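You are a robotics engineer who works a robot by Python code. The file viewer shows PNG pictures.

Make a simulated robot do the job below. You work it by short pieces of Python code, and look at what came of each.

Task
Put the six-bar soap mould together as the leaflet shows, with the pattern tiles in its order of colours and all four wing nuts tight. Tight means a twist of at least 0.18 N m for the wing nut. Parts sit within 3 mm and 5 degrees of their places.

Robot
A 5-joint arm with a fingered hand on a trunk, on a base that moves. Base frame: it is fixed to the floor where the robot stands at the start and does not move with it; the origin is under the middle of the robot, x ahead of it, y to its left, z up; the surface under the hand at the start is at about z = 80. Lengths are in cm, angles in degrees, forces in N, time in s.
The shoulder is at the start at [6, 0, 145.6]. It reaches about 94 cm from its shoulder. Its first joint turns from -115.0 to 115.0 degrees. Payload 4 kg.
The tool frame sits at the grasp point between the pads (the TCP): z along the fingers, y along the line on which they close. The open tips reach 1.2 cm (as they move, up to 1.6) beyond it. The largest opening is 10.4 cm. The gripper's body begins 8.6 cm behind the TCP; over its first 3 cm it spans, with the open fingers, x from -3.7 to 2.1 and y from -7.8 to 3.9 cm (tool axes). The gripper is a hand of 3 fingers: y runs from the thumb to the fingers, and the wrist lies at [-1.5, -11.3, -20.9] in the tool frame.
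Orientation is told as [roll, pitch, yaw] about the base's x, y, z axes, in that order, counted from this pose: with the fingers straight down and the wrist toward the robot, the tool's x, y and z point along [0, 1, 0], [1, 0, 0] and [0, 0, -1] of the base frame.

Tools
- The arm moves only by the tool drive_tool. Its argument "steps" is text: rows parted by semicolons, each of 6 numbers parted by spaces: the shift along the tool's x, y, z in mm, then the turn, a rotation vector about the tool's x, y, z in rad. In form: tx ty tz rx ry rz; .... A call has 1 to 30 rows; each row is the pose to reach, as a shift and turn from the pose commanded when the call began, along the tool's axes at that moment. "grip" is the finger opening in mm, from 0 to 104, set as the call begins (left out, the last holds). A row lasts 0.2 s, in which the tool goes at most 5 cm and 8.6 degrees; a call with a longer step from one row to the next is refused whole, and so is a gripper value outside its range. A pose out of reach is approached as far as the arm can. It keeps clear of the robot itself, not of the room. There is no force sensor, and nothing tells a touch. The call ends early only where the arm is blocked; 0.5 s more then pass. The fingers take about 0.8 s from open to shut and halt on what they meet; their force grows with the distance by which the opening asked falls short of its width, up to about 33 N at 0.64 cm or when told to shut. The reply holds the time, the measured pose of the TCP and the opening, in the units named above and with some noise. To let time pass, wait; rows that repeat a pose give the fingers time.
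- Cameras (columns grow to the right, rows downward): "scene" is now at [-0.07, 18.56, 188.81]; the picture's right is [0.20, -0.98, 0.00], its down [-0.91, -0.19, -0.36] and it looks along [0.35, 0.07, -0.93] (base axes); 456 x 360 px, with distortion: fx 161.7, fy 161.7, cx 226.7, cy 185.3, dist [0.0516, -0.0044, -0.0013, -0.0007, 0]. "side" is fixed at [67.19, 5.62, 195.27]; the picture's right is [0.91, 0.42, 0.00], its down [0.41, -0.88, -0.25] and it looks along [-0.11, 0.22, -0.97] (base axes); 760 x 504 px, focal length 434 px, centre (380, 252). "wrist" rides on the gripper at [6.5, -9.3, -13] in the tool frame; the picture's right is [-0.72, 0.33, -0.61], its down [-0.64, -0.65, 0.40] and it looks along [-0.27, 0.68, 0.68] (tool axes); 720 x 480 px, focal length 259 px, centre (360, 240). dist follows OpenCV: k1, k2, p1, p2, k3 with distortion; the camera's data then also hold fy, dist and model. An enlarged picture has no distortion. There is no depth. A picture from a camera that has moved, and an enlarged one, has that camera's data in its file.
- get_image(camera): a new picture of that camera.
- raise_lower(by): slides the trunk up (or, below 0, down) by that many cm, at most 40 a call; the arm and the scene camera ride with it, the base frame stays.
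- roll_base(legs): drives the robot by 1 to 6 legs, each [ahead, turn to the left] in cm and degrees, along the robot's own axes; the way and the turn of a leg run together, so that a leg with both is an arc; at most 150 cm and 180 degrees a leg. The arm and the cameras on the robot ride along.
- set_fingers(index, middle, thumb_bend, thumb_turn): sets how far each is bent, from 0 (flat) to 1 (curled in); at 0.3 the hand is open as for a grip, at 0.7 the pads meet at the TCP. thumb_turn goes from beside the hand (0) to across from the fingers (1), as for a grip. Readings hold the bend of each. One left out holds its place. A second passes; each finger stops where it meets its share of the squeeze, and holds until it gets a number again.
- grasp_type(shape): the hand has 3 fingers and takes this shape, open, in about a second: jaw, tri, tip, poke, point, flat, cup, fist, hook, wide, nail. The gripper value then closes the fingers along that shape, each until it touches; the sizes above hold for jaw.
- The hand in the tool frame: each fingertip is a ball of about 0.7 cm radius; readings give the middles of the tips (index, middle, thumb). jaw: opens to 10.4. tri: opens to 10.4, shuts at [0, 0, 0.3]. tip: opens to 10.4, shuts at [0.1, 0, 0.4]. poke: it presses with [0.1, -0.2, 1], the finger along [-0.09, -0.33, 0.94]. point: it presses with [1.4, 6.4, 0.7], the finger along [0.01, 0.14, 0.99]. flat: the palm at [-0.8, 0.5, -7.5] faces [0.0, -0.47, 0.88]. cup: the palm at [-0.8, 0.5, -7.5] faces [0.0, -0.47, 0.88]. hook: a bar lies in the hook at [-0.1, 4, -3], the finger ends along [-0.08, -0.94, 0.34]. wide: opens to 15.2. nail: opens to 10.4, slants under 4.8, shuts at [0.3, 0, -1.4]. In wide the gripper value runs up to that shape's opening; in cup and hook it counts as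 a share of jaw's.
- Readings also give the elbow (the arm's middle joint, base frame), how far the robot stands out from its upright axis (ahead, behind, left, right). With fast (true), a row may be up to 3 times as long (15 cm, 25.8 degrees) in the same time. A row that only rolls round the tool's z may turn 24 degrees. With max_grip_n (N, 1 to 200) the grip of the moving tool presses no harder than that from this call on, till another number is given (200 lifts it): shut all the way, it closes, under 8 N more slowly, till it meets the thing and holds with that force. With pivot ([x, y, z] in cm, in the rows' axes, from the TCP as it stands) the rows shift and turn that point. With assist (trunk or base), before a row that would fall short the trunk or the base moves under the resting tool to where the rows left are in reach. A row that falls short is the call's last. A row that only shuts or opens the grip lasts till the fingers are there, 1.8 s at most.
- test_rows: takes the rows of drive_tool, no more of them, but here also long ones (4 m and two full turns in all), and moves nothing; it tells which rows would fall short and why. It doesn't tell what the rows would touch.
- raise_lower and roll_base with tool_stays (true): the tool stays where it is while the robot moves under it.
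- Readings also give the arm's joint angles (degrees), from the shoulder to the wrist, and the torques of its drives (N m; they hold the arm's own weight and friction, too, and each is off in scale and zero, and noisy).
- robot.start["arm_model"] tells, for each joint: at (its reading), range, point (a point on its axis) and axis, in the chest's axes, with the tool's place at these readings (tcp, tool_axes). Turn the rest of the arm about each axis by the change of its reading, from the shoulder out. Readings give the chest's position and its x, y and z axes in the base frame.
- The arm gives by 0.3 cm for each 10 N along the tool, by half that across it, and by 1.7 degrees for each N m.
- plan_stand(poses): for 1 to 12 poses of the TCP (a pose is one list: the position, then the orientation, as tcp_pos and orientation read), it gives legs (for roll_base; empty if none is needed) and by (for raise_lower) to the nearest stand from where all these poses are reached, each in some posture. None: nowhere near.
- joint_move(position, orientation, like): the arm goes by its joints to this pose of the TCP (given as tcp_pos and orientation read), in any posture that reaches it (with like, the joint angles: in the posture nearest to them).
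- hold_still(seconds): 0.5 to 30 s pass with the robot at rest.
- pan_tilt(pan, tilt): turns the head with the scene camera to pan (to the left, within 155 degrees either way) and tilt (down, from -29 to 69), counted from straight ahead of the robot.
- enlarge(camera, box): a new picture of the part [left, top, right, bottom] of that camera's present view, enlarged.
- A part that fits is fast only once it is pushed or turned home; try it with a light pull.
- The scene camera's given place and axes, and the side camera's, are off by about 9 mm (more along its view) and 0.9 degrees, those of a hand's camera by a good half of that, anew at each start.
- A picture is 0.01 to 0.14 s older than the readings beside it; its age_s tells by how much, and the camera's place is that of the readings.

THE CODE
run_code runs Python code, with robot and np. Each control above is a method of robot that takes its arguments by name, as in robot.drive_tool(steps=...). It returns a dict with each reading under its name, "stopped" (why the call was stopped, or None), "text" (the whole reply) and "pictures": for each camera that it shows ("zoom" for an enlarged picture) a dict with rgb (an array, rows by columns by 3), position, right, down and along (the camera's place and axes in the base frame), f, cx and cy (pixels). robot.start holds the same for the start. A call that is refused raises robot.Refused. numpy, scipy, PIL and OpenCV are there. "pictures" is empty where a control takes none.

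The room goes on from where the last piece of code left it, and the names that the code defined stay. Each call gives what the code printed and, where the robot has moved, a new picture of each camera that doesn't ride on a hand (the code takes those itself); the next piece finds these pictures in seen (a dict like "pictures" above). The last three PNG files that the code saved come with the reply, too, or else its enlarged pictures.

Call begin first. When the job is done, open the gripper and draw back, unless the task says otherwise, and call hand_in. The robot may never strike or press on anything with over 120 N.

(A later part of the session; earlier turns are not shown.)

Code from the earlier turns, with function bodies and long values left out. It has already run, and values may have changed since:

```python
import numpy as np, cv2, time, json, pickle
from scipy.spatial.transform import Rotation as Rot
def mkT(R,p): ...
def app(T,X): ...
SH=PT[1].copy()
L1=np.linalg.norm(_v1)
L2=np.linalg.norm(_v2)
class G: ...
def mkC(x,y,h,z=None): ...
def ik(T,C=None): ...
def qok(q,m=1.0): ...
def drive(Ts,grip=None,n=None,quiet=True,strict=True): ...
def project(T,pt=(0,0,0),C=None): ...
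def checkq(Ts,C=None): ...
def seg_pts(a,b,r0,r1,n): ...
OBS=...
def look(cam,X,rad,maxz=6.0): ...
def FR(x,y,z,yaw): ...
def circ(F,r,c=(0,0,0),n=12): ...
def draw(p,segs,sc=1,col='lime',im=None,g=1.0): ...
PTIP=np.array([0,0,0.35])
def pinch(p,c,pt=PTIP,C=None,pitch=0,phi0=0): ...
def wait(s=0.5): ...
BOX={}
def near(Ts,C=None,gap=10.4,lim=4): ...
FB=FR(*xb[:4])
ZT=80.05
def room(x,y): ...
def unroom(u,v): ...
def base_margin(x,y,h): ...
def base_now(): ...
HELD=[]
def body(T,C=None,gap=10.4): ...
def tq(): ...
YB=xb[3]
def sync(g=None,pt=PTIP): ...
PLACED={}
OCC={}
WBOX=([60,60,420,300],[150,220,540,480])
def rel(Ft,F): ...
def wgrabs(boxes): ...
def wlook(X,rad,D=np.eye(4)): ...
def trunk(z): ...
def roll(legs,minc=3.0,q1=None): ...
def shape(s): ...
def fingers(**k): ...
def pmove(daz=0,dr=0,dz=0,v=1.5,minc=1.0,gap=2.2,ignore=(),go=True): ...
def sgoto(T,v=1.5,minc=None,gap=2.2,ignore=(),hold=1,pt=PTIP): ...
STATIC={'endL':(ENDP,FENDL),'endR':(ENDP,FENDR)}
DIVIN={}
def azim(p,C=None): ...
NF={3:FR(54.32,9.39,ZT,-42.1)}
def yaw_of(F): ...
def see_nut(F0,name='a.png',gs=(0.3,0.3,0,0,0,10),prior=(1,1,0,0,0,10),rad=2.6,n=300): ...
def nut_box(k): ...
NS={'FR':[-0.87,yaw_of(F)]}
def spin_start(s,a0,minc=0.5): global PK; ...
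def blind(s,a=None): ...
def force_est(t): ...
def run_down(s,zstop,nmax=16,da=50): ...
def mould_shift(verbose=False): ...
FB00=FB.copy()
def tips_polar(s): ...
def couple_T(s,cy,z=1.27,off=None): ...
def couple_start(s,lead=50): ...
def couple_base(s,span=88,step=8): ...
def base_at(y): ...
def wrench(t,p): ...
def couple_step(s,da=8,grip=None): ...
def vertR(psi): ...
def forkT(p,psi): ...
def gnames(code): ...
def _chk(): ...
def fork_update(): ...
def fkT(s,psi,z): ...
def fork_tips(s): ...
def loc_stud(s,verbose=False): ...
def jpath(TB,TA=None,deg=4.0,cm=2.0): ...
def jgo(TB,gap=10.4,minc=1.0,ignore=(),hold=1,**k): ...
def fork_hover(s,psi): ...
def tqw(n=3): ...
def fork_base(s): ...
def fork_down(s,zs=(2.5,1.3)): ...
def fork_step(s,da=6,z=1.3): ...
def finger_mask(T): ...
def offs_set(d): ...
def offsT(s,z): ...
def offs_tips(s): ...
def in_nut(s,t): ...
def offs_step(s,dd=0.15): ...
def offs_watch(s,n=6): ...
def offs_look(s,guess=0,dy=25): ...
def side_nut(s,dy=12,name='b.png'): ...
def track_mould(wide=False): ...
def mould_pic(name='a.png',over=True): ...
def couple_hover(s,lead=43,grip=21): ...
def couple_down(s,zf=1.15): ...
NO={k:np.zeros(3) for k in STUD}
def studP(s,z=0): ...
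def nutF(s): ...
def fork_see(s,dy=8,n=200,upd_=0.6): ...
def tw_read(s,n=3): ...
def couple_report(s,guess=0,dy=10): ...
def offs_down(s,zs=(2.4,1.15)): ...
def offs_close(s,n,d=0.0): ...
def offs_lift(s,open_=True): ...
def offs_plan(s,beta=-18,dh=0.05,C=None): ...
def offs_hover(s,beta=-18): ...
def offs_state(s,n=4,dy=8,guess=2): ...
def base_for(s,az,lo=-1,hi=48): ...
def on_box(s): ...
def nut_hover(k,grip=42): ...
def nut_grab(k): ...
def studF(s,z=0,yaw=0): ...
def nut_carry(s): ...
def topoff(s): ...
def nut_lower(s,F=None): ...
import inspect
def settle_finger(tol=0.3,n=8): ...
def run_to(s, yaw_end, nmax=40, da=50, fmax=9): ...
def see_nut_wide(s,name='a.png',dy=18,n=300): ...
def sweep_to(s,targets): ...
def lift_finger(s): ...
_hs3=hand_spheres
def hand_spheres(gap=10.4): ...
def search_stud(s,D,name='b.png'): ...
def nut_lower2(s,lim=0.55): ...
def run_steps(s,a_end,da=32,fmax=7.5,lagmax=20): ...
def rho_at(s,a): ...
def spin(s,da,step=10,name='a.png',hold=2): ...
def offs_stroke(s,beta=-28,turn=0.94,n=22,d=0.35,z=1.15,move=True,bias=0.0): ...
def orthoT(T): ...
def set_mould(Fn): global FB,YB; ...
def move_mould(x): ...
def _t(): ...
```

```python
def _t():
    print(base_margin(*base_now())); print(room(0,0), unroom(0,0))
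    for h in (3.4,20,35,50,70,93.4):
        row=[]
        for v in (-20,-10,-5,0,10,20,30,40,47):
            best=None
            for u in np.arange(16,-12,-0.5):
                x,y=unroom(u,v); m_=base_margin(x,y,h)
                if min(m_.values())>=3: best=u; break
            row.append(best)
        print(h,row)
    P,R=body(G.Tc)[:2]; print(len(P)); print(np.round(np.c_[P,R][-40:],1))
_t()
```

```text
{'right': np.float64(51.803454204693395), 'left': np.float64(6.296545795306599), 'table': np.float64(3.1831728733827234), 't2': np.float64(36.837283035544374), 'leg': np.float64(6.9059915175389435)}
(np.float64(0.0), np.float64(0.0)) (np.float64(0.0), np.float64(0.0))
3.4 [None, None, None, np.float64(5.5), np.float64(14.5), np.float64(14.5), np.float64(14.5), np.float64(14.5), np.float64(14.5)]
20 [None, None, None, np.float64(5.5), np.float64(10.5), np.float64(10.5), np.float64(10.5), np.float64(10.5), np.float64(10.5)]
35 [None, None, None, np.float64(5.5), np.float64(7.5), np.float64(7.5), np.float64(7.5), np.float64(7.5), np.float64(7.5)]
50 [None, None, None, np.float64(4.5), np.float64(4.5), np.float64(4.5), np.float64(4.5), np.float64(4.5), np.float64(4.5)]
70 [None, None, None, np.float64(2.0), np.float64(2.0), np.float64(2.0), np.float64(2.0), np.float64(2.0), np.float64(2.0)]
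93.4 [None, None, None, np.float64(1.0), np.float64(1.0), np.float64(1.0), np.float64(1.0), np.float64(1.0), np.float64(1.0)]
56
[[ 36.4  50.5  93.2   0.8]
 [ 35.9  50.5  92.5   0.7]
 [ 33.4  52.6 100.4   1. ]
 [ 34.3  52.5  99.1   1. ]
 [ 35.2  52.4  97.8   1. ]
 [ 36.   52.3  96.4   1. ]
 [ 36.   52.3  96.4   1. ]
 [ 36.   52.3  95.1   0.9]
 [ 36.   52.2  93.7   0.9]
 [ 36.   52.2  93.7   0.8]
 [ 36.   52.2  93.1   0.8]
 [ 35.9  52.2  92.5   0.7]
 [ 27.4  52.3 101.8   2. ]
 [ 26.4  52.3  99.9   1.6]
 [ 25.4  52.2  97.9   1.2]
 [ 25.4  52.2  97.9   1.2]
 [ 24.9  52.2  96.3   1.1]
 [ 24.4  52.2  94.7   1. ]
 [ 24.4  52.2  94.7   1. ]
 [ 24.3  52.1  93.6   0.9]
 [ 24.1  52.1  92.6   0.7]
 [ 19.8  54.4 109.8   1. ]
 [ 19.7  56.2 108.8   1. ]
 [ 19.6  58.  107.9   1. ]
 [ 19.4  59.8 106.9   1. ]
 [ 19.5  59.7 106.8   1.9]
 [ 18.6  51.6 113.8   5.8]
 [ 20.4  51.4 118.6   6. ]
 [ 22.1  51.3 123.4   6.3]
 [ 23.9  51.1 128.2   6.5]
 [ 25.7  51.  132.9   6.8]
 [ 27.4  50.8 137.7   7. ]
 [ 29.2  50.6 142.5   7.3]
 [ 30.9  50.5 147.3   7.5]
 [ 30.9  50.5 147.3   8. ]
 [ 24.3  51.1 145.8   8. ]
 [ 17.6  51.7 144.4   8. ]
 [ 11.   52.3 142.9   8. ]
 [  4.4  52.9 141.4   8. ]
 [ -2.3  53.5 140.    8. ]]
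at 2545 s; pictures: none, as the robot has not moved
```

```python
def _t():
    sh0=G.shape; G.shape='poke'; pk=np.array([0.22,0.05,0.3])
    BOX['fin']=(FR(55,51.0,ZT,3.4),[-8,-0.4,0],[5.3,0.4,22]); BOX['foot']=(FR(51.7,43,ZT,3.4),[-10,-0.3,0],[10.3,41,0.3])
    res=[]
    try:
        for v in (10,20,30,45):
            x,y=unroom(14,v)
            for z in (135,140,146):
                C=mkC(x,y,3.4,z); p=np.array([69.3,49.7,ZT+1.0]); az=azim(p,C)
                for pit in (14,18,22,26,30,34):
                    for dc in (-40,-20,0,20,40,60):
                        try:
                            T=pinch(p,az+dc,pt=pk,C=C,pitch=pit); q=ik(T,C)
                            if q is None or not qok(q): continue
                            nr=near([T],C=C,gap=0.5,lim=9)
                        except Exception as e: continue
                        m_=min([vv for k,vv in nr.items() if k not in('table','nut2','hub2')]+[9]); res.append((m_,v,z,pit,dc,round(az),np.round(q).tolist(),nr))
    finally: G.shape=sh0
    res.sort(key=lambda r:-r[0]); print(len(res))
    for r in res[:25]: print(r)
_t()
```

```text
359
(1.8, 45, 135, 30, -40, 4, [3.0, 81.0, 78.0, 12.0, 36.0], {'leaf': 2.0, 'back': 1.8, 'nut2': -0.9, 'hub2': -0.4, 'fin': 3.4, 'foot': 7.4, 'table': -0.1})
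(1.8, 45, 140, 30, -40, 4, [3.0, 90.0, 69.0, 13.0, 36.0], {'leaf': 2.0, 'back': 1.8, 'nut2': -0.9, 'hub2': -0.4, 'fin': 3.4, 'foot': 7.4, 'table': -0.1})
(1.8, 45, 146, 30, -40, 4, [3.0, 101.0, 55.0, 15.0, 36.0], {'leaf': 1.8, 'back': 1.8, 'nut2': -0.9, 'hub2': -0.4, 'fin': 3.4, 'foot': 7.4, 'table': -0.1})
(1.2, 45, 135, 34, -40, 4, [3.0, 83.0, 72.0, 21.0, 36.0], {'leaf': 3.5, 'back': 1.2, 'nut2': -0.9, 'hub2': -0.4, 'fin': 5.0, 'foot': 7.3, 'table': -0.1})
(1.2, 45, 140, 34, -40, 4, [3.0, 92.0, 63.0, 22.0, 36.0], {'leaf': 3.4, 'back': 1.2, 'nut2': -0.9, 'hub2': -0.4, 'fin': 4.9, 'foot': 7.3, 'table': -0.1})
(1.2, 45, 146, 34, -40, 4, [3.0, 104.0, 47.0, 25.0, 36.0], {'leaf': 2.8, 'back': 1.2, 'nut2': -0.9, 'hub2': -0.4, 'fin': 4.7, 'foot': 7.3, 'table': -0.1})
(1.0, 30, 135, 26, -40, 20, [-13.0, 82.0, 77.0, 8.0, 37.0], {'leaf': 1.0, 'back': 1.0, 'nut2': -0.5, 'hub2': -0.0, 'fin': 3.1, 'foot': 7.4, 'table': -0.0})
(1.0, 30, 140, 26, -40, 20, [-13.0, 90.0, 68.0, 8.0, 37.0], {'leaf': 1.0, 'back': 1.0, 'nut2': -0.5, 'hub2': -0.0, 'fin': 3.1, 'foot': 7.4, 'table': -0.0})
(0.8, 30, 146, 26, -40, 20, [-13.0, 102.0, 54.0, 11.0, 37.0], {'leaf': 0.8, 'back': 1.0, 'nut2': -0.5, 'hub2': -0.0, 'fin': 3.1, 'foot': 7.4, 'table': -0.0})
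(0.8, 45, 135, 30, 40, 4, [-2.0, 82.0, 73.0, 16.0, -39.0], {'leaf': 3.7, 'back': 0.8, 'nut2': 0.7, 'hub2': 0.7, 'fin': 1.1, 'foot': 7.4, 'table': -0.1})
(0.8, 45, 140, 30, 40, 4, [-2.0, 91.0, 64.0, 16.0, -39.0], {'leaf': 3.6, 'back': 0.8, 'nut2': 0.7, 'hub2': 0.7, 'fin': 1.1, 'foot': 7.4, 'table': -0.1})
(0.8, 45, 146, 30, 40, 4, [-2.0, 103.0, 49.0, 19.0, -39.0], {'leaf': 3.0, 'back': 0.8, 'nut2': 0.7, 'hub2': 0.7, 'fin': 1.1, 'foot': 7.4, 'table': -0.1})
(0.6, 45, 135, 22, -20, 4, [2.0, 80.0, 82.0, 2.0, 18.0], {'leaf': 0.6, 'back': 1.1, 'nut2': -0.4, 'hub2': 0.1, 'fin': 1.5, 'foot': 7.3, 'table': -0.0})
(0.6, 45, 135, 22, 20, 4, [-0.0, 80.0, 80.0, 4.0, -21.0], {'leaf': 1.5, 'back': 0.6, 'nut2': 0.5, 'hub2': 0.6, 'fin': 1.4, 'foot': 7.4, 'table': -0.0})
(0.6, 45, 135, 26, -20, 4, [2.0, 81.0, 78.0, 9.0, 17.0], {'leaf': 2.0, 'back': 0.6, 'nut2': -0.4, 'hub2': 0.1, 'fin': 2.9, 'foot': 7.5, 'table': -0.1})
(0.6, 45, 140, 22, -20, 4, [2.0, 88.0, 74.0, 2.0, 18.0], {'leaf': 0.6, 'back': 1.1, 'nut2': -0.4, 'hub2': 0.1, 'fin': 1.5, 'foot': 7.3, 'table': -0.0})
(0.6, 45, 140, 22, 20, 4, [-0.0, 88.0, 72.0, 4.0, -21.0], {'leaf': 1.5, 'back': 0.6, 'nut2': 0.5, 'hub2': 0.6, 'fin': 1.4, 'foot': 7.4, 'table': -0.0})
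(0.6, 45, 140, 26, -20, 4, [2.0, 89.0, 70.0, 10.0, 17.0], {'leaf': 2.0, 'back': 0.6, 'nut2': -0.4, 'hub2': 0.1, 'fin': 2.9, 'foot': 7.5, 'table': -0.1})
(0.6, 45, 146, 22, 20, 4, [-0.0, 100.0, 58.0, 6.0, -21.0], {'leaf': 1.3, 'back': 0.6, 'nut2': 0.5, 'hub2': 0.6, 'fin': 1.4, 'foot': 7.4, 'table': -0.0})
(0.6, 45, 146, 26, -20, 4, [2.0, 101.0, 56.0, 12.0, 17.0], {'leaf': 1.8, 'back': 0.6, 'nut2': -0.4, 'hub2': 0.1, 'fin': 2.9, 'foot': 7.5, 'table': -0.1})
(0.5, 20, 135, 30, 60, 29, [-28.0, 87.0, 62.0, 18.0, -58.0], {'leaf': 0.5, 'back': 5.0, 'nut2': 1.0, 'hub2': 0.9, 'fin': 0.9, 'foot': 6.9, 'table': -0.1})
(0.5, 30, 135, 30, -40, 20, [-13.0, 83.0, 72.0, 16.0, 37.0], {'leaf': 2.7, 'back': 0.5, 'nut2': -0.5, 'hub2': -0.0, 'fin': 4.4, 'foot': 7.5, 'table': -0.1})
(0.5, 30, 140, 30, -40, 20, [-13.0, 92.0, 62.0, 17.0, 37.0], {'leaf': 2.7, 'back': 0.5, 'nut2': -0.5, 'hub2': -0.0, 'fin': 4.4, 'foot': 7.5, 'table': -0.1})
(0.5, 30, 146, 30, -40, 20, [-13.0, 104.0, 46.0, 21.0, 37.0], {'leaf': 2.1, 'back': 0.5, 'nut2': -0.5, 'hub2': -0.0, 'fin': 4.4, 'foot': 7.5, 'table': -0.1})
(0.5, 45, 135, 26, 40, 4, [-2.0, 80.0, 79.0, 6.0, -40.0], {'leaf': 2.0, 'back': 1.4, 'nut2': 0.7, 'hub2': 0.7, 'fin': 0.5, 'foot': 7.4, 'table': -0.0})
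at 2545 s; pictures: none, as the robot has not moved
```

```python
_hs4=hand_spheres
def hand_spheres(gap=10.4):
    if G.shape!='push': return _hs4(gap)
    G.shape='jaw'
    try: P,R=_hs3(10.4)
    finally: G.shape='push'
    keep=~((P[:,1]<-2)&(P[:,2]>-7.5)&(P[:,0]<3)&(P[:,1]>-8))
    S=seg_pts([0,-2.7,-8.2],[0,-3.6,-4.8],1.6,1.3,3)+seg_pts([0,-3.6,-4.8],[0.6,-0.3,-4.1],1.1,0.8,3)
    return np.vstack([P[keep],[s[0] for s in S]]),np.r_[R[keep],[s[1] for s in S]]
PP=np.array([-0.25,5.9,0.35])
def pushT(p,alpha,psi,C=None,pt=None):
    # last joint's axis leans by alpha (wrist toward the robot); psi: roll of the tool's y from the arm's plane
    C=G.C if C is None else C; pt=PP if pt is None else pt
    def mk_(az):
        R=Rot.from_euler('z',az,degrees=True).as_matrix()@Rot.from_euler('y',-alpha,degrees=True).as_matrix()@vertR(psi); return mkT(R,p-R@pt)
    az=azim(p,C)
    for it in range(8):
        T=mk_(az); az=azim(app(T,[-1.5,-11.3,-20.9]),C)
    return project(mk_(az),pt) if C is G.C else mk_(az)
def _t():
    sh0=G.shape; G.shape='push'; res=[]
    try:
        P,R=hand_spheres(); print(np.round(np.c_[P,R],1).tolist())
        for v in (10,25,45):
            x,y=unroom(14,v)
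            for z in (138,146):
                C=mkC(x,y,3.4,z); p=np.array([69.3,49.5,ZT+1.0])
                for al in (-10,-5,0,5,10,15):
                    for psi in (-90,-60,-30,0,30,45,60,75,90):
                        try:
                            T=pushT(p,al,psi,C); q=ik(T,C)
                            if q is None or not qok(q): continue
                            nr=near([T],C=C,lim=9)
                        except Exception as e: continue
                        m_=min([vv for k,vv in nr.items() if k not in('table','nut2','hub2')]+[9]); res.append((m_,v,z,al,psi,round(float(np.degrees(np.arctan2(T[1,1],T[0,1])))),round(float(T[2,0]*1.7),2),np.round(q).tolist(),nr))
    finally: G.shape=sh0
    res.sort(key=lambda r:-r[0]); print(len(res))
    for r in res[:30]: print(r)
_t()
```

```text
[[-1.5, -11.3, -20.9, 5.8], [-1.5, -8.9, -17.7, 5.1], [-1.5, -6.5, -14.5, 4.4], [-1.0, -4.5, -12.0, 3.2], [-0.9, -2.7, -11.1, 2.9], [-0.8, -0.8, -10.2, 2.6], [-0.7, 1.0, -9.2, 2.3], [-0.6, 2.8, -8.3, 2.0], [-1.1, 3.4, -7.6, 1.0], [-1.1, 4.6, -6.3, 1.0], [-1.1, 5.8, -4.9, 1.0], [-1.1, 7.0, -3.6, 1.0], [-1.1, 7.0, -3.6, 1.0], [-1.1, 7.0, -2.2, 0.9], [-1.1, 7.0, -0.9, 0.9], [-1.1, 7.0, -0.9, 0.8], [-1.1, 6.4, -0.3, 0.8], [-1.1, 5.9, 0.4, 0.7], [0.6, 3.4, -7.6, 1.0], [0.6, 4.3, -6.3, 1.0], [0.6, 5.1, -4.9, 1.0], [0.6, 6.0, -3.6, 1.0], [0.6, 6.0, -3.6, 1.0], [0.6, 6.0, -2.2, 0.9], [0.6, 6.0, -0.9, 0.9], [0.6, 6.0, -0.9, 0.8], [0.6, 6.0, -0.3, 0.8], [0.6, 5.9, 0.4, 0.7], [0.0, -2.6, -9.0, 2.0], [1.5, -10.3, -17.0, 1.0], [3.3, -10.5, -16.1, 1.0], [5.2, -10.7, -15.2, 1.0], [7.0, -10.9, -14.3, 1.0], [6.9, -10.8, -14.2, 1.9], [0.0, -2.7, -8.2, 1.6], [0.0, -3.2, -6.5, 1.5], [0.0, -3.6, -4.8, 1.3], [0.0, -3.6, -4.8, 1.1], [0.3, -2.0, -4.4, 1.0], [0.6, -0.3, -4.1, 0.8]]
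252
(3.3, 25, 138, 0, -30, -6, 0.0, [-21.0, 84.0, 67.0, 29.0, 30.0], {'leaf': 3.9, 'back': 3.4, 'nut2': -0.9, 'hub2': -0.6, 'fin': 3.3, 'foot': 6.8, 'table': 0.3})
(3.3, 25, 146, 0, -30, -6, 0.0, [-21.0, 99.0, 49.0, 31.0, 30.0], {'leaf': 3.7, 'back': 3.4, 'nut2': -0.9, 'hub2': -0.6, 'fin': 3.3, 'foot': 6.8, 'table': 0.3})
(3.2, 25, 138, 5, 75, 95, -0.14, [-20.0, 84.0, 67.0, 24.0, -75.0], {'leaf': 3.3, 'back': 3.2, 'nut2': 0.1, 'hub2': 0.1, 'fin': 4.2, 'foot': 5.9, 'table': 0.2})
(3.2, 25, 146, 5, 75, 95, -0.14, [-20.0, 99.0, 49.0, 26.0, -75.0], {'leaf': 3.3, 'back': 3.2, 'nut2': 0.1, 'hub2': 0.1, 'fin': 4.2, 'foot': 5.9, 'table': 0.2})
(3.2, 45, 138, 0, 0, 2, 0.0, [1.0, 81.0, 77.0, 23.0, 0.0], {'leaf': 4.4, 'back': 3.2, 'nut2': -0.8, 'hub2': -0.6, 'fin': 3.4, 'foot': 7.0, 'table': 0.3})
(3.2, 45, 146, 0, 0, 2, 0.0, [1.0, 95.0, 62.0, 24.0, 0.0], {'leaf': 4.3, 'back': 3.2, 'nut2': -0.8, 'hub2': -0.6, 'fin': 3.4, 'foot': 7.0, 'table': 0.3})
(3.1, 45, 138, 0, -30, -27, 0.0, [0.0, 80.0, 78.0, 22.0, 30.0], {'leaf': 4.1, 'back': 3.7, 'nut2': -0.8, 'hub2': -0.5, 'fin': 3.1, 'foot': 6.5, 'table': 0.3})
(3.1, 45, 146, 0, -30, -27, 0.0, [0.0, 94.0, 63.0, 23.0, 30.0], {'leaf': 4.0, 'back': 3.7, 'nut2': -0.8, 'hub2': -0.5, 'fin': 3.1, 'foot': 6.5, 'table': 0.3})
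(3.0, 10, 138, 5, 60, 93, -0.13, [-33.0, 96.0, 39.0, 40.0, -60.0], {'leaf': 3.0, 'back': 3.0, 'nut2': 0.1, 'hub2': 0.1, 'fin': 4.5, 'foot': 6.0, 'table': 0.2})
(3.0, 25, 138, 0, -60, -35, 0.0, [-22.0, 84.0, 67.0, 29.0, 60.0], {'leaf': 3.6, 'back': 3.8, 'nut2': -0.8, 'hub2': -0.5, 'fin': 3.0, 'foot': 6.4, 'table': 0.3})
(3.0, 25, 138, 5, 90, 110, -0.15, [-20.0, 85.0, 66.0, 24.0, -90.0], {'leaf': 4.2, 'back': 3.0, 'nut2': 0.4, 'hub2': -0.2, 'fin': 4.3, 'foot': 5.7, 'table': 0.2})
(3.0, 25, 146, 0, -60, -35, 0.0, [-22.0, 99.0, 50.0, 31.0, 60.0], {'leaf': 3.4, 'back': 3.8, 'nut2': -0.8, 'hub2': -0.5, 'fin': 3.0, 'foot': 6.4, 'table': 0.3})
(3.0, 25, 146, 5, 90, 110, -0.15, [-20.0, 100.0, 48.0, 27.0, -90.0], {'leaf': 3.9, 'back': 3.0, 'nut2': 0.4, 'hub2': -0.2, 'fin': 4.3, 'foot': 5.7, 'table': 0.2})
(2.8, 10, 138, 0, -30, 7, 0.0, [-34.0, 97.0, 37.0, 46.0, 30.0], {'leaf': 2.8, 'back': 3.1, 'nut2': -0.7, 'hub2': -0.6, 'fin': 3.5, 'foot': 6.9, 'table': 0.3})
(2.8, 10, 138, 5, 75, 108, -0.14, [-33.0, 97.0, 36.0, 42.0, -75.0], {'leaf': 2.9, 'back': 2.8, 'nut2': 0.3, 'hub2': -0.1, 'fin': 4.6, 'foot': 5.8, 'table': 0.2})
(2.7, 10, 138, 5, 90, 123, -0.15, [-33.0, 98.0, 34.0, 43.0, -90.0], {'leaf': 2.8, 'back': 2.7, 'nut2': 0.4, 'hub2': -0.3, 'fin': 4.5, 'foot': 5.5, 'table': 0.2})
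(2.7, 25, 138, 10, 90, 106, -0.3, [-20.0, 82.0, 73.0, 15.0, -90.0], {'leaf': 2.7, 'back': 5.2, 'nut2': 0.4, 'hub2': -0.2, 'fin': 2.8, 'foot': 5.6, 'table': 0.1})
(2.7, 45, 138, 5, 90, 89, -0.15, [1.0, 81.0, 77.0, 17.0, -90.0], {'leaf': 2.7, 'back': 3.4, 'nut2': 0.1, 'hub2': 0.1, 'fin': 3.8, 'foot': 6.0, 'table': 0.2})
(2.7, 45, 146, 5, 90, 89, -0.15, [1.0, 95.0, 62.0, 18.0, -90.0], {'leaf': 2.7, 'back': 3.4, 'nut2': 0.1, 'hub2': 0.1, 'fin': 3.8, 'foot': 6.0, 'table': 0.2})
(2.6, 10, 138, 0, -60, -22, 0.0, [-34.0, 97.0, 37.0, 46.0, 60.0], {'leaf': 2.6, 'back': 3.7, 'nut2': -0.9, 'hub2': -0.6, 'fin': 3.2, 'foot': 6.6, 'table': 0.3})
(2.6, 25, 146, 10, 90, 106, -0.3, [-20.0, 97.0, 57.0, 16.0, -90.0], {'leaf': 2.6, 'back': 5.2, 'nut2': 0.4, 'hub2': -0.2, 'fin': 2.8, 'foot': 5.6, 'table': 0.1})
(2.4, 10, 138, 0, -90, -52, 0.0, [-35.0, 98.0, 35.0, 47.0, 90.0], {'leaf': 2.4, 'back': 2.9, 'nut2': -0.9, 'hub2': -0.5, 'fin': 2.8, 'foot': 6.3, 'table': 0.3})
(2.4, 10, 138, 5, 45, 79, -0.1, [-33.0, 95.0, 41.0, 39.0, -45.0], {'leaf': 2.4, 'back': 3.2, 'nut2': -0.1, 'hub2': 0.1, 'fin': 4.0, 'foot': 6.1, 'table': 0.2})
(2.4, 25, 138, 5, 60, 80, -0.13, [-20.0, 84.0, 68.0, 23.0, -60.0], {'leaf': 2.4, 'back': 3.4, 'nut2': -0.1, 'hub2': 0.1, 'fin': 3.9, 'foot': 6.1, 'table': 0.2})
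(2.4, 25, 138, 10, 75, 92, -0.29, [-20.0, 82.0, 74.0, 14.0, -75.0], {'leaf': 2.4, 'back': 5.4, 'nut2': 0.1, 'hub2': 0.1, 'fin': 2.9, 'foot': 5.9, 'table': 0.1})
(2.4, 25, 146, 5, 60, 80, -0.13, [-20.0, 99.0, 51.0, 25.0, -60.0], {'leaf': 2.4, 'back': 3.4, 'nut2': -0.1, 'hub2': 0.1, 'fin': 3.9, 'foot': 6.1, 'table': 0.2})
(2.4, 25, 146, 10, 75, 92, -0.29, [-20.0, 97.0, 58.0, 16.0, -75.0], {'leaf': 2.4, 'back': 5.4, 'nut2': 0.1, 'hub2': 0.1, 'fin': 2.9, 'foot': 5.9, 'table': 0.1})
(2.3, 45, 138, 0, -60, -56, 0.0, [-1.0, 80.0, 78.0, 21.0, 60.0], {'leaf': 4.0, 'back': 2.3, 'nut2': -0.9, 'hub2': -0.5, 'fin': 2.8, 'foot': 6.2, 'table': 0.3})
(2.3, 45, 146, 0, -60, -56, 0.0, [-1.0, 94.0, 63.0, 22.0, 60.0], {'leaf': 4.0, 'back': 2.3, 'nut2': -0.9, 'hub2': -0.5, 'fin': 2.8, 'foot': 6.2, 'table': 0.3})
(2.2, 25, 138, 5, -30, -4, 0.07, [-21.0, 82.0, 74.0, 19.0, 30.0], {'leaf': 2.4, 'back': 4.1, 'nut2': -0.9, 'hub2': -0.6, 'fin': 2.2, 'foot': 6.8, 'table': 0.2})
at 2545 s; pictures: none, as the robot has not moved
```

```python
def _t():
    drive([G.Tc],n=200); pmove(dz=20,v=3,minc=1.0,gap=2.2)
    shape('jaw'); wait(0.5); G.shape='jaw'
    x,y,h=base_now(); u,v=room(x,y); print(u,v,h)
    roll([[25-v,0]]); x,y,h=base_now(); print(room(x,y),h)
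    roll([[0,3.4-h]]); x,y,h=base_now(); print(room(x,y),h, base_margin(x,y,h))
_t()
```

```text
Traceback (most recent call last):
  File "code360", line 7, in <module>
    _t()
    ~~^^
  File "code360", line 2, in _t
    drive([G.Tc],n=200); pmove(dz=20,v=3,minc=1.0,gap=2.2)
                         ~~~~~^^^^^^^^^^^^^^^^^^^^^^^^^^^^
  File "code131", line 12, in pmove
    Ts=[project(polar(T0,daz*t,dr*t,dz*t),PTIP) for t in ease(n)]; checkq(Ts); nr=near(Ts,gap=gap,lim=4); print('pmove',nr)
                                                                   ~~~~~~^^^^
Stop: joint limit [ 98.82  50.5  147.76 -55.31  -3.4 ] at [ 30.01  51.87 102.85]
at 2545 s; pictures: scene, side
```

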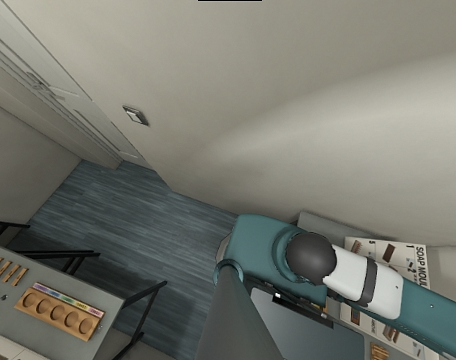

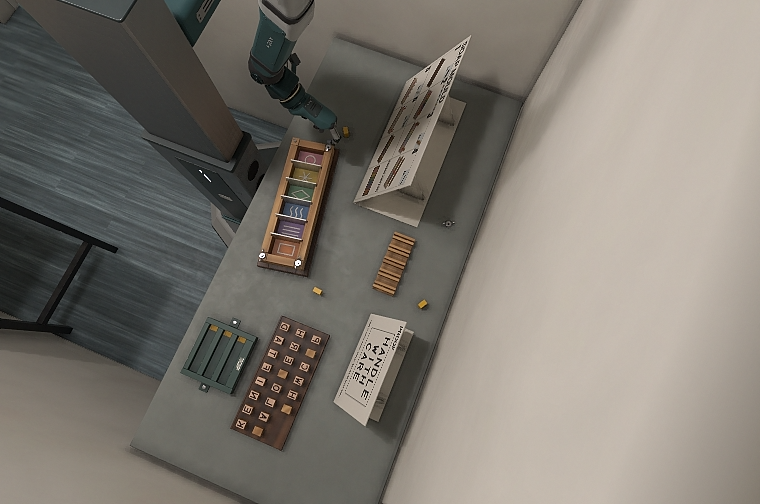

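```python
def _t():
    pmove(dz=8,dr=2,v=3,minc=1.0,gap=2.2); trunk(145)
    shape('jaw'); wait(0.5); print(G.shape, app(G.Tc,PTIP))
    x,y,h=base_now(); u,v=room(x,y); print(u,v,h)
    roll([[25-v,0]]); x,y,h=base_now(); print(room(x,y),h)
    roll([[0,3.4-h]]); x,y,h=base_now(); print(room(x,y),h, base_margin(x,y,h))
_t()
```

```text
pmove {}
jaw [ 31.9   51.8  105.31]
0.8434035190192442 47.413436602972645 93.9
legs [[-22.4, 0.0]] margins {'right': 29.4, 'left': 6.3, 'table': 3.0, 't2': 27.9, 'leg': 6.9} q1 99 arm {}
base [-0.4  24.44 93.5 ]
(np.float64(1.050151839026996), np.float64(24.42070394388721)) 93.5
legs [[0.0, -90.1]] margins {'right': 28.8, 'left': 29.3, 'table': 3.1, 't2': 27.7, 'leg': 27.6} q1 99 arm {}
base [-0.59 24.62  4.7 ]
(np.float64(0.8711614189651535), np.float64(24.61165532389292)) 4.7 {'right': np.float64(29.011655323892917), 'left': np.float64(29.088344676107084), 'table': np.float64(16.522559577802298), 't2': np.float64(27.60954723938852), 'leg': np.float64(27.851291169005094)}
at 2558 s; pictures: scene, side
```

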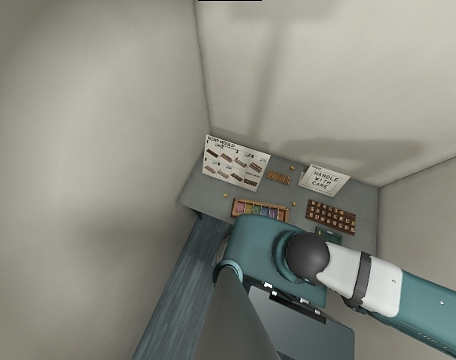

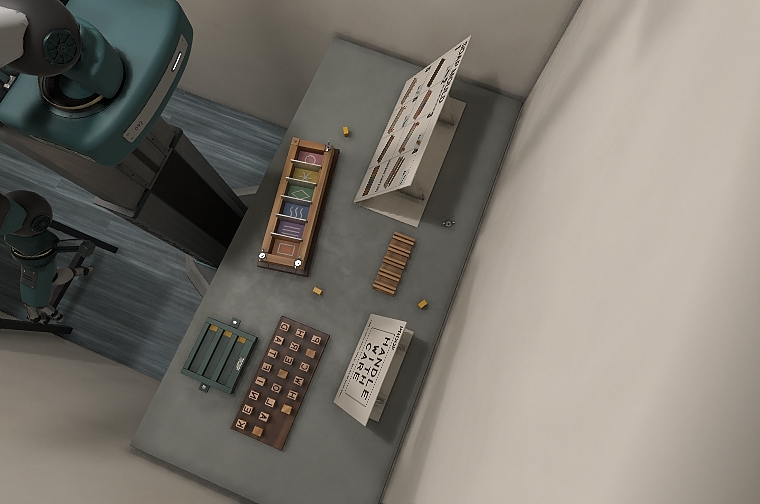

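```python
def _t():
    p=app(G.Tc,PTIP); az=azim(p); print(p,az)
    pmove(daz=-az,v=4,minc=3,gap=10.4)
    roll([[12.5,0]]); x,y,h=base_now(); print(room(x,y),h, base_margin(x,y,h))
    fingers(thumb_bend=1.0); wait(1.0); print(G.r['fingertips'], G.r['bend'])
_t()
```

```text
[  4.21  -9.17 105.46] -92.23408575407265
pmove {}
legs [[12.5, 0.0]] margins {'right': 29.0, 'left': 28.8, 'table': 4.0, 't2': 27.6, 'leg': 25.4} q1 7 arm {}
base [12.   25.66  4.2 ]
(np.float64(13.500679481044358), np.float64(24.90315750161228)) 4.2 {'right': np.float64(29.303157501612276), 'left': np.float64(28.79684249838772), 'table': np.float64(4.01083108437718), 't2': np.float64(39.949467410904205), 'leg': np.float64(25.354332694807297)}
[[0.51, 5.55, 0.37], [-1.08, 5.92, 0.34], [1.28, 3.25, -2.69]] [0.32, 0.3, 1.0, 0.71]
at 2568 s; pictures: scene, side
```

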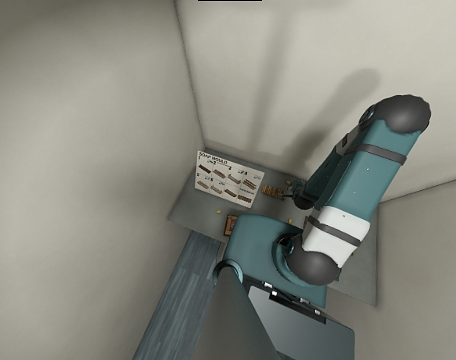

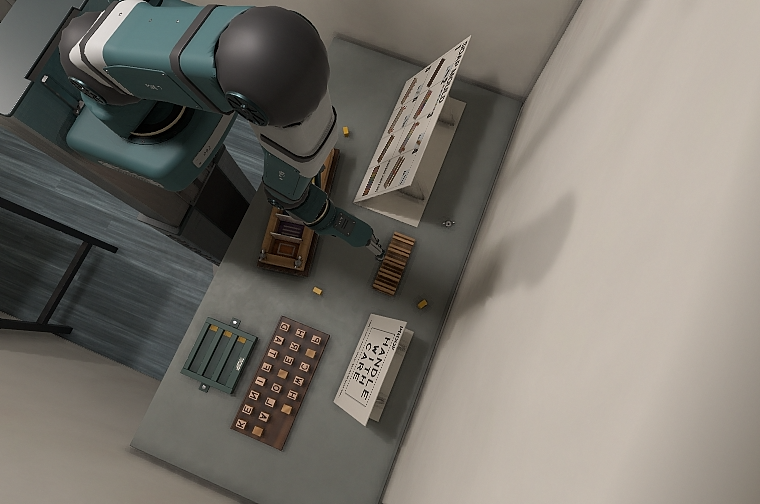

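```python
def _t():
    shape('jaw'); wait(1.0); print(G.r['fingertips'], G.r['bend'], G.shape)
    trunk(140)
    az=azim([69.3,49.5,0]); print(az)
    for p in ([66,34,ZT+9],[69,41,ZT+6],[69.3,46,ZT+4.5],[69.3,50.2,ZT+3.5],[69.3,50.2,ZT+1.0],[69.2,38.5,ZT+1.0]):
        p=np.array(p,float); T=pushT(p,5,93-azim(p)+4); print(p,round(np.degrees(np.arctan2(T[1,1],T[0,1])),1),np.round(ik(T,G.C)),near([T],lim=6))
    T=pushT(np.array([66,34,ZT+9.]),5,84); Ts=jpath(T); print(len(Ts),near(Ts,lim=8))
_t()
```

```text
[[0.65, 5.55, 0.38], [-1.08, 5.92, 0.34], [0.05, -5.9, 0.19]] [0.32, 0.3, 0.34, 0.98] jaw
24.697387527578755
[66.   34.   89.05] 92.1 [ -4.  69.  94.  13. -87.] {}
[69.   41.   86.05] 92.1 [-11.  77.  79.  19. -81.] {'back': 4.1, 'nut2': 5.5, 'table': 5.2}
[69.3  46.   84.55] 92.2 [-16.  81.  72.  22. -76.] {'leaf': 2.4, 'back': 3.5, 'nut2': 2.2, 'hub2': 3.0, 'table': 3.7}
[69.3  50.2  83.55] 92.3 [-20.  84.  66.  25. -72.] {'leaf': 1.9, 'back': 3.1, 'nut2': 1.6, 'hub2': 2.2, 'fin': 4.7, 'table': 2.7}
[69.3  50.2  81.05] 92.3 [-20.  89.  61.  25. -72.] {'leaf': 3.1, 'back': 3.1, 'nut2': 0.7, 'hub2': 0.8, 'fin': 4.0, 'table': 0.2}
[69.2  38.5  81.05] 92.1 [ -8.  85.  73.  18. -83.] {'leaf': 5.9, 'back': 4.1, 'rack': 4.5, 'nut2': 4.5, 'hub2': 4.9, 'table': 0.2}
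27 {'proof': 7.6, 'back': 7.7, 'rack': 6.4}
at 2573 s; pictures: scene, side
```

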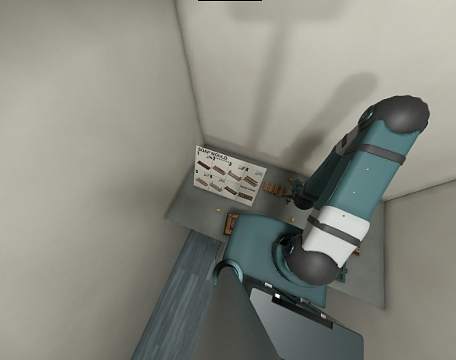

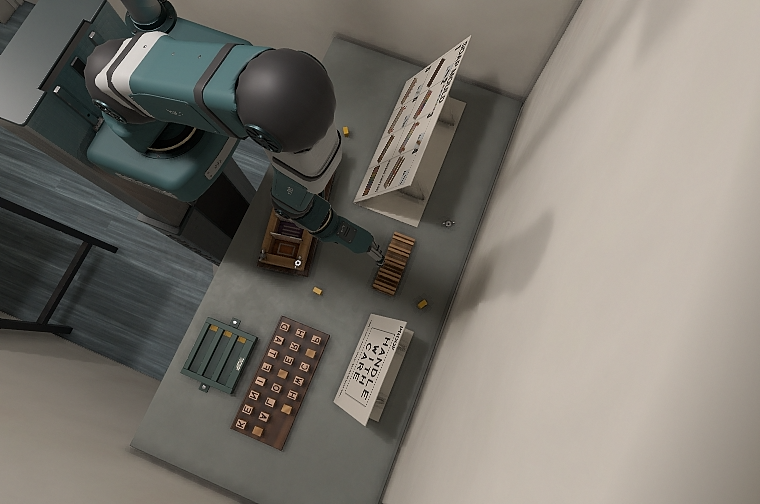

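```python
def pushP(p,al=4,hd=92):
    p=np.array(p,float); psi=hd-azim(p)+5
    for it in range(2):
        T=pushT(p,al,psi); psi+=hd-np.degrees(np.arctan2(T[1,1],T[0,1]))
    return pushT(p,al,psi)
def _t():
    fingers(index=0.26,middle=0.26); wait(0.5); fingers(index=0.3,middle=0.3); wait(0.5); print(G.r['fingertips'])
    jgo(pushP([66,33,ZT+9]),gap=10.4,minc=3,deg=4,cm=2)
    sgoto(pushP([67.5,37,ZT+4.5]),v=1.5,minc=2.5,gap=10.4,pt=PP,hold=2); sync(pt=PP)
    wgrabs(WBOX[:1]); w=look('wrist',[67,45,ZT+2],14) if False else wlook(np.array([67,45,ZT+2.]),12)
    a,b,c=[np.array(x,float) for x in OBS['leaf']]
    S=[(a,c),(c,c+b-a),(np.array([78.85-0.06*4,30,ZT]),np.array([78.85-0.06*44,70,ZT]))]+circ(FR(69.3,47.8,ZT,0),0.75,(0,0,0.8))+[(np.array([61.9,43.2,ZT+0.1]),np.array([59.5,84,ZT+0.1])),(np.array([61.9,43.2,ZT+0.1]),np.array([42.3,42,ZT+0.1]))]
    draw(w,S,g=0.7).save('a.png')
    w=look('side',[66,42,ZT+12],16); tp=[app(G.Tp,t) for t in G.r['fingertips']]
    draw(w,[(p,p+[0,0,0.3]) for p in tp],g=0.7).save('b.png')
_t()
```

```text
[[0.6, 5.92, 0.31], [-1.13, 5.91, 0.4], [-0.02, -5.9, 0.19]]
jgo {}
sgoto {}
at 2586 s; pictures: scene, side, a.png, b.png
```

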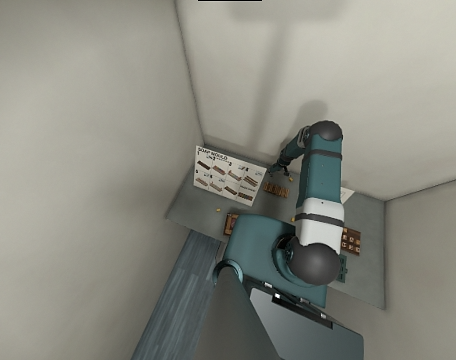

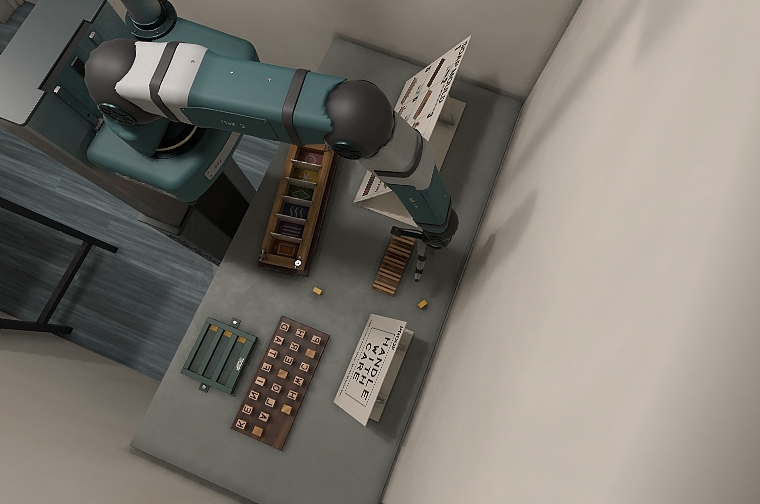

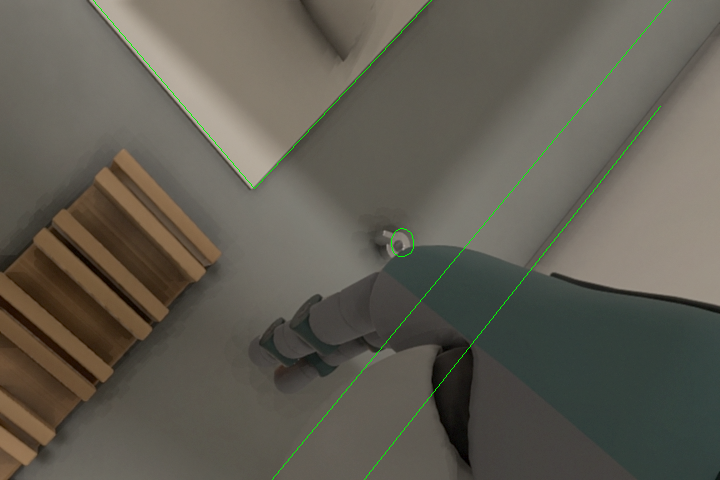

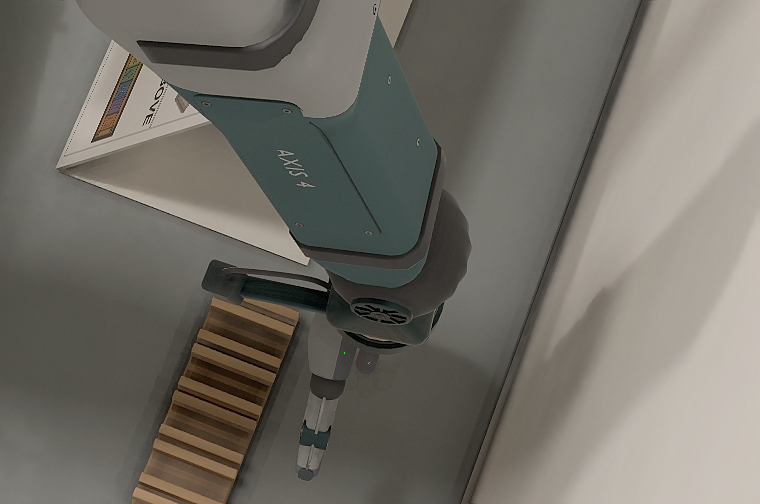

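```python
def push_path(pts,al=3.5,step=0.9,hd=92):
    P=[app(G.Tc,PP)]+[np.array(p,float) for p in pts]; out=[]
    for a,b in zip(P[:-1],P[1:]):
        n=int(np.linalg.norm(b-a)/step)+1
        out+=[pushP(a+(b-a)*t,al,hd) for t in np.linspace(0,1,n+1)[1:]]
    checkq(out); return out
def _t():
    Ts=push_path([[69.0,41,ZT+3.3],[69.2,45,ZT+3.2]]); print(near(Ts,lim=5)); drive(Ts+Ts[-1:]*2); sync(pt=PP)
    NF[2]=see_nut(FR(69.2,47.8,ZT,30),gs=(0.5,0.5,0,0,0,12),n=700); nut_box(2)
    w=look('side',[60,42,ZT+22],9); draw(w,[],g=0.7).save('b.png')
    Ts=push_path([[69.2,50.3,ZT+3.1]]); print(near(Ts,lim=5))
_t()
```

```text
{'leaf': 3.4, 'back': 3.0, 'rack': 4.0, 'nut2': 1.2, 'hub2': 1.8, 'table': 2.4}
  nut pos [69.35 47.15 80.05] rpy [ 0.   0.  18.1] sc 1.58
{'leaf': 2.1, 'back': 2.6, 'nut2': 0.6, 'hub2': 1.6, 'fin': 4.8, 'table': 2.3}
at 2588 s; pictures: scene, side, a.png, b.png
```

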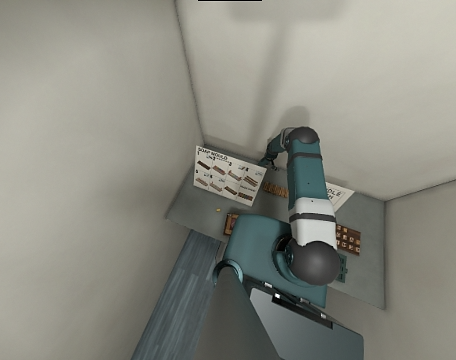

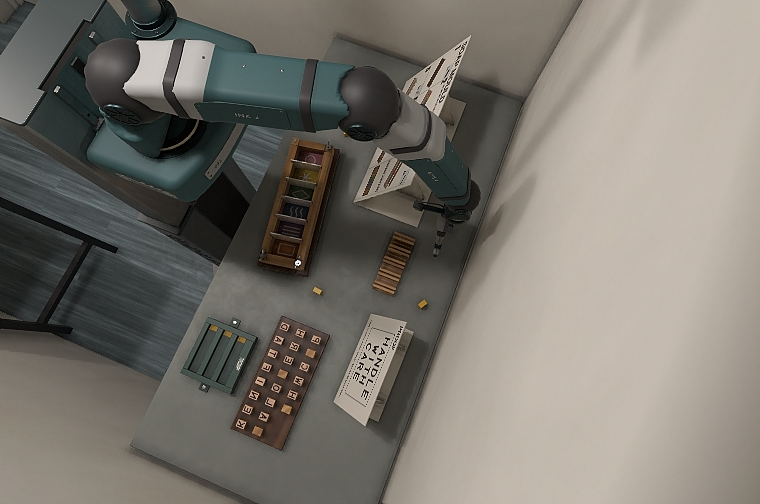

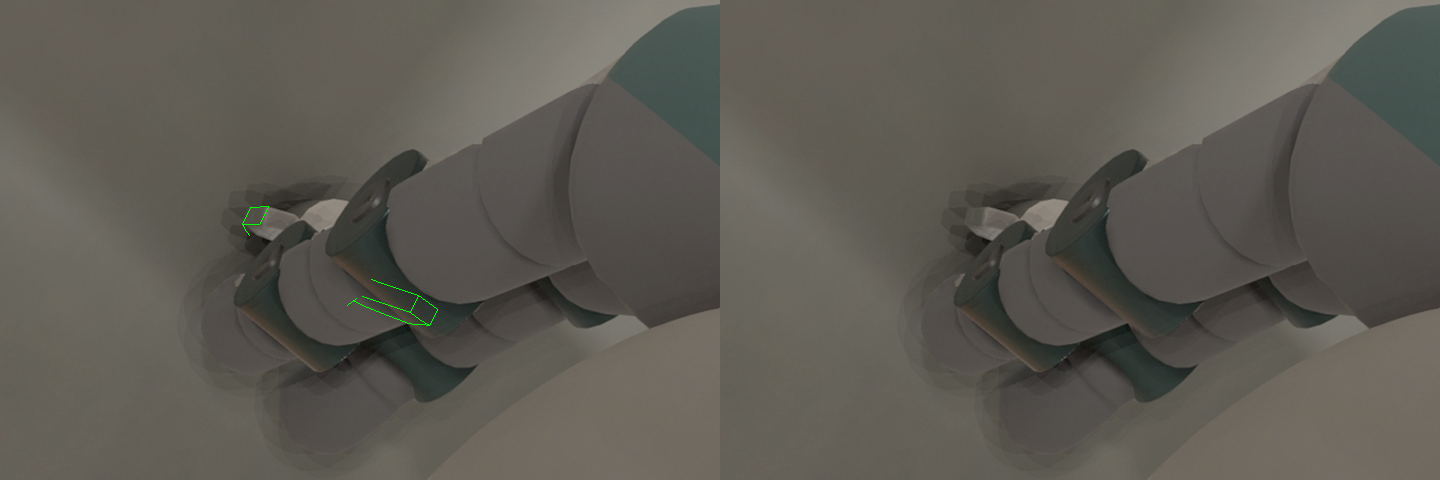

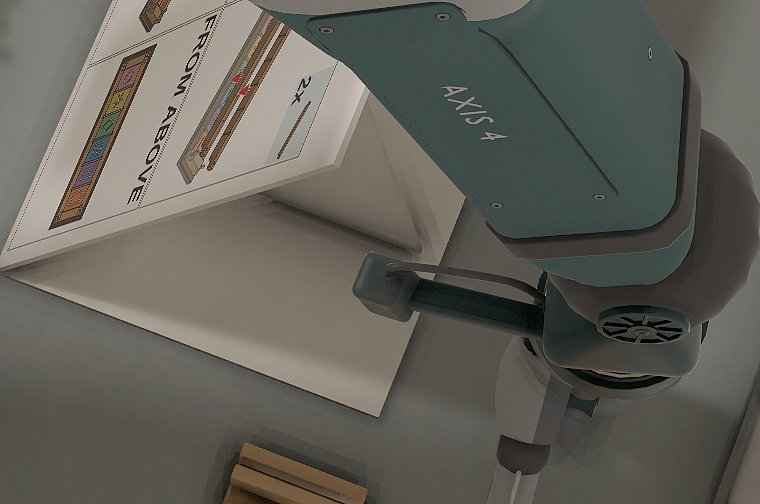

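```python
def _t():
    NF[2]=FR(69.2,47.7,ZT,28); nut_box(2)
    Ts=push_path([[69.2,48.5,ZT+3.15],[69.2,50.4,ZT+3.0]],step=0.7); print(near(Ts,lim=5)); drive(Ts+Ts[-1:]*2); sync(pt=PP)
    NF[2]=see_nut(NF[2],gs=(0.5,0.5,0,0,0,12),n=800); nut_box(2)
    print([np.round(app(G.Tp,t)-NF[2][:3,3],2) for t in G.r['fingertips']])
    w=look('side',[60,44,ZT+22],9); draw(w,[],g=0.7).save('b.png')
_t()
```

```text
{'leaf': 2.1, 'back': 2.6, 'nut2': 0.6, 'hub2': 1.6, 'fin': 4.7, 'table': 2.2}
  nut pos [69.21 47.46 80.05] rpy [ 0.   0.  30.3] sc 1.96
[array([-0.66,  2.9 ,  2.94]), array([1.07, 2.98, 2.98]), array([ 0.3 , -6.57,  9.98])]
at 2590 s; pictures: scene, side, a.png, b.png
```

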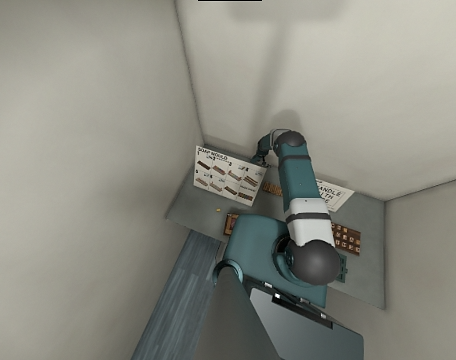

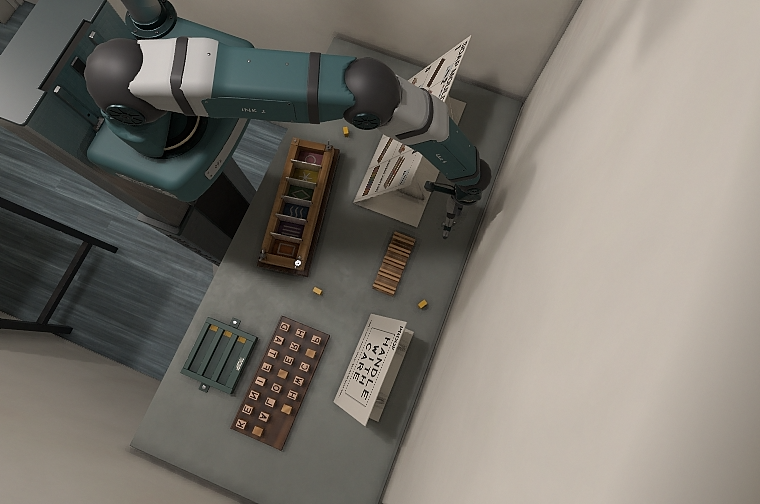

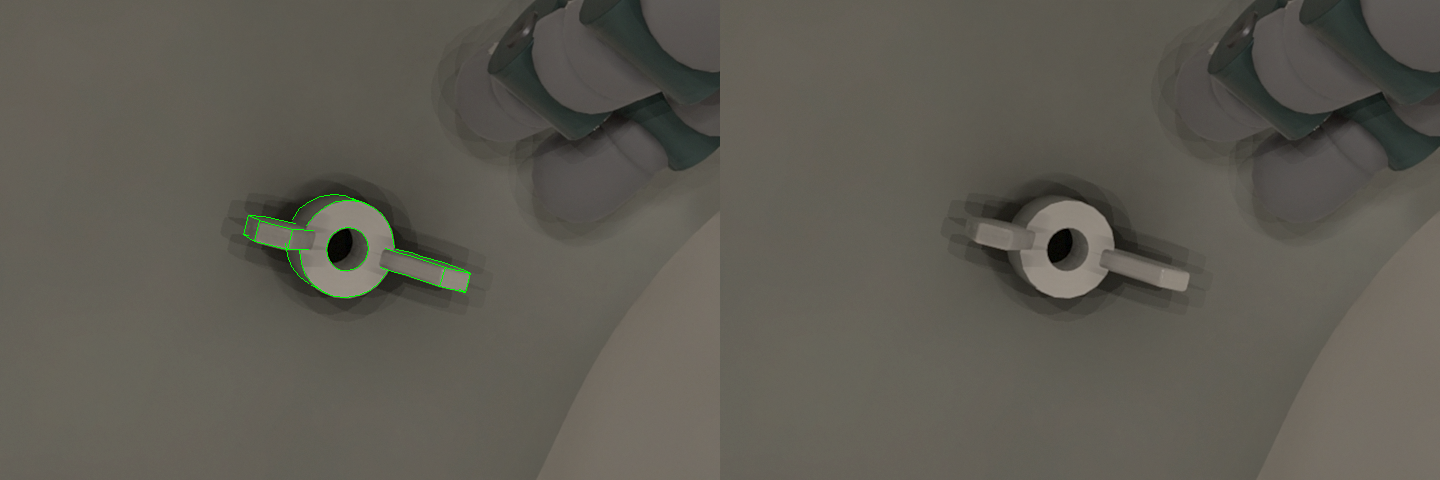

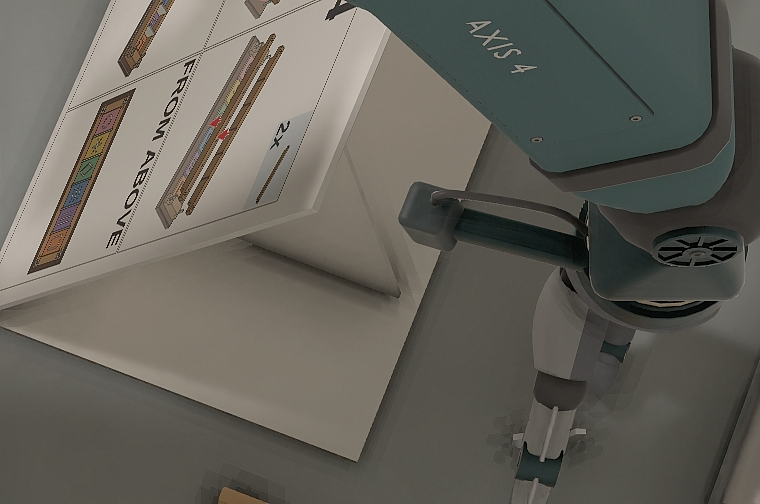

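```python
def _t():
    F=see_nut(NF[2],None,gs=(0.1,0.1,0.4,0,0,2),prior=(1,1,1,0,0,10),n=500)
    c=NF[2][:3,3]; off=app(G.Tc,PP)-app(G.Tp,PP); print('off',np.round(off,2)); G.off=off
    Ts=push_path([c+off+[0,2.4,2.2],c+off+[0,2.2,1.12]],step=0.5); print(near(Ts,lim=5)); t0=tqw(2); drive(Ts+Ts[-1:]*2)
    NF[2]=see_nut(NF[2],gs=(0.2,0.2,0,0,0,5),n=300); F=see_nut(NF[2],None,gs=(0.1,0.1,0.4,0,0,2),prior=(1,1,1,0,0,10),n=500)
    print([np.round(app(G.Tp,t)-NF[2][:3,3],2) for t in G.r['fingertips'][:2]], np.round(tqw(2)-t0,2))
    c=NF[2][:3,3]; tp=app(G.Tp,PP); off=app(G.Tc,PP)-tp
    Ts=push_path([c+off+[0,1.6,1.08],c+off+[0,-1.3,1.08]],step=0.3); drive(Ts+Ts[-1:]*2)
    tp=app(G.Tp,PP); NF[2]=see_nut(FR(tp[0],tp[1]-1.2,ZT,15),gs=(0.5,0.5,0,0,0,20),n=800)
    print([np.round(app(G.Tp,t)-NF[2][:3,3],2) for t in G.r['fingertips'][:2]], G.r['fingertips'])
_t()
```

```text
nut pos [69.22 47.46 80.01] rpy [ 0.   0.  30.3] sc 1.95
off [-0.15  0.02  0.02]
{'leaf': 2.4, 'back': 2.6, 'nut2': 0.7, 'hub2': 0.7, 'fin': 4.4, 'table': 0.4}
  nut pos [69.11 47.57 80.05] rpy [ 0.   0.  30.3] sc 1.95
  nut pos [69.1  47.56 80.08] rpy [ 0.   0.  30.3] sc 1.96
[array([-0.87,  2.1 ,  1.16]), array([0.86, 2.18, 1.2 ])] [ 0.16  0.17  0.16  0.04 -0.03]
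  nut pos [69.57 47.95 80.05] rpy [ 0.   0.  38.2] sc 1.45
[array([-1.43, -1.61,  1.12]), array([ 0.3 , -1.54,  1.15])] [[0.6, 5.92, 0.31], [-1.13, 5.91, 0.4], [-0.02, -5.9, 0.19]]
at 2596 s; pictures: scene, side, a.png
```

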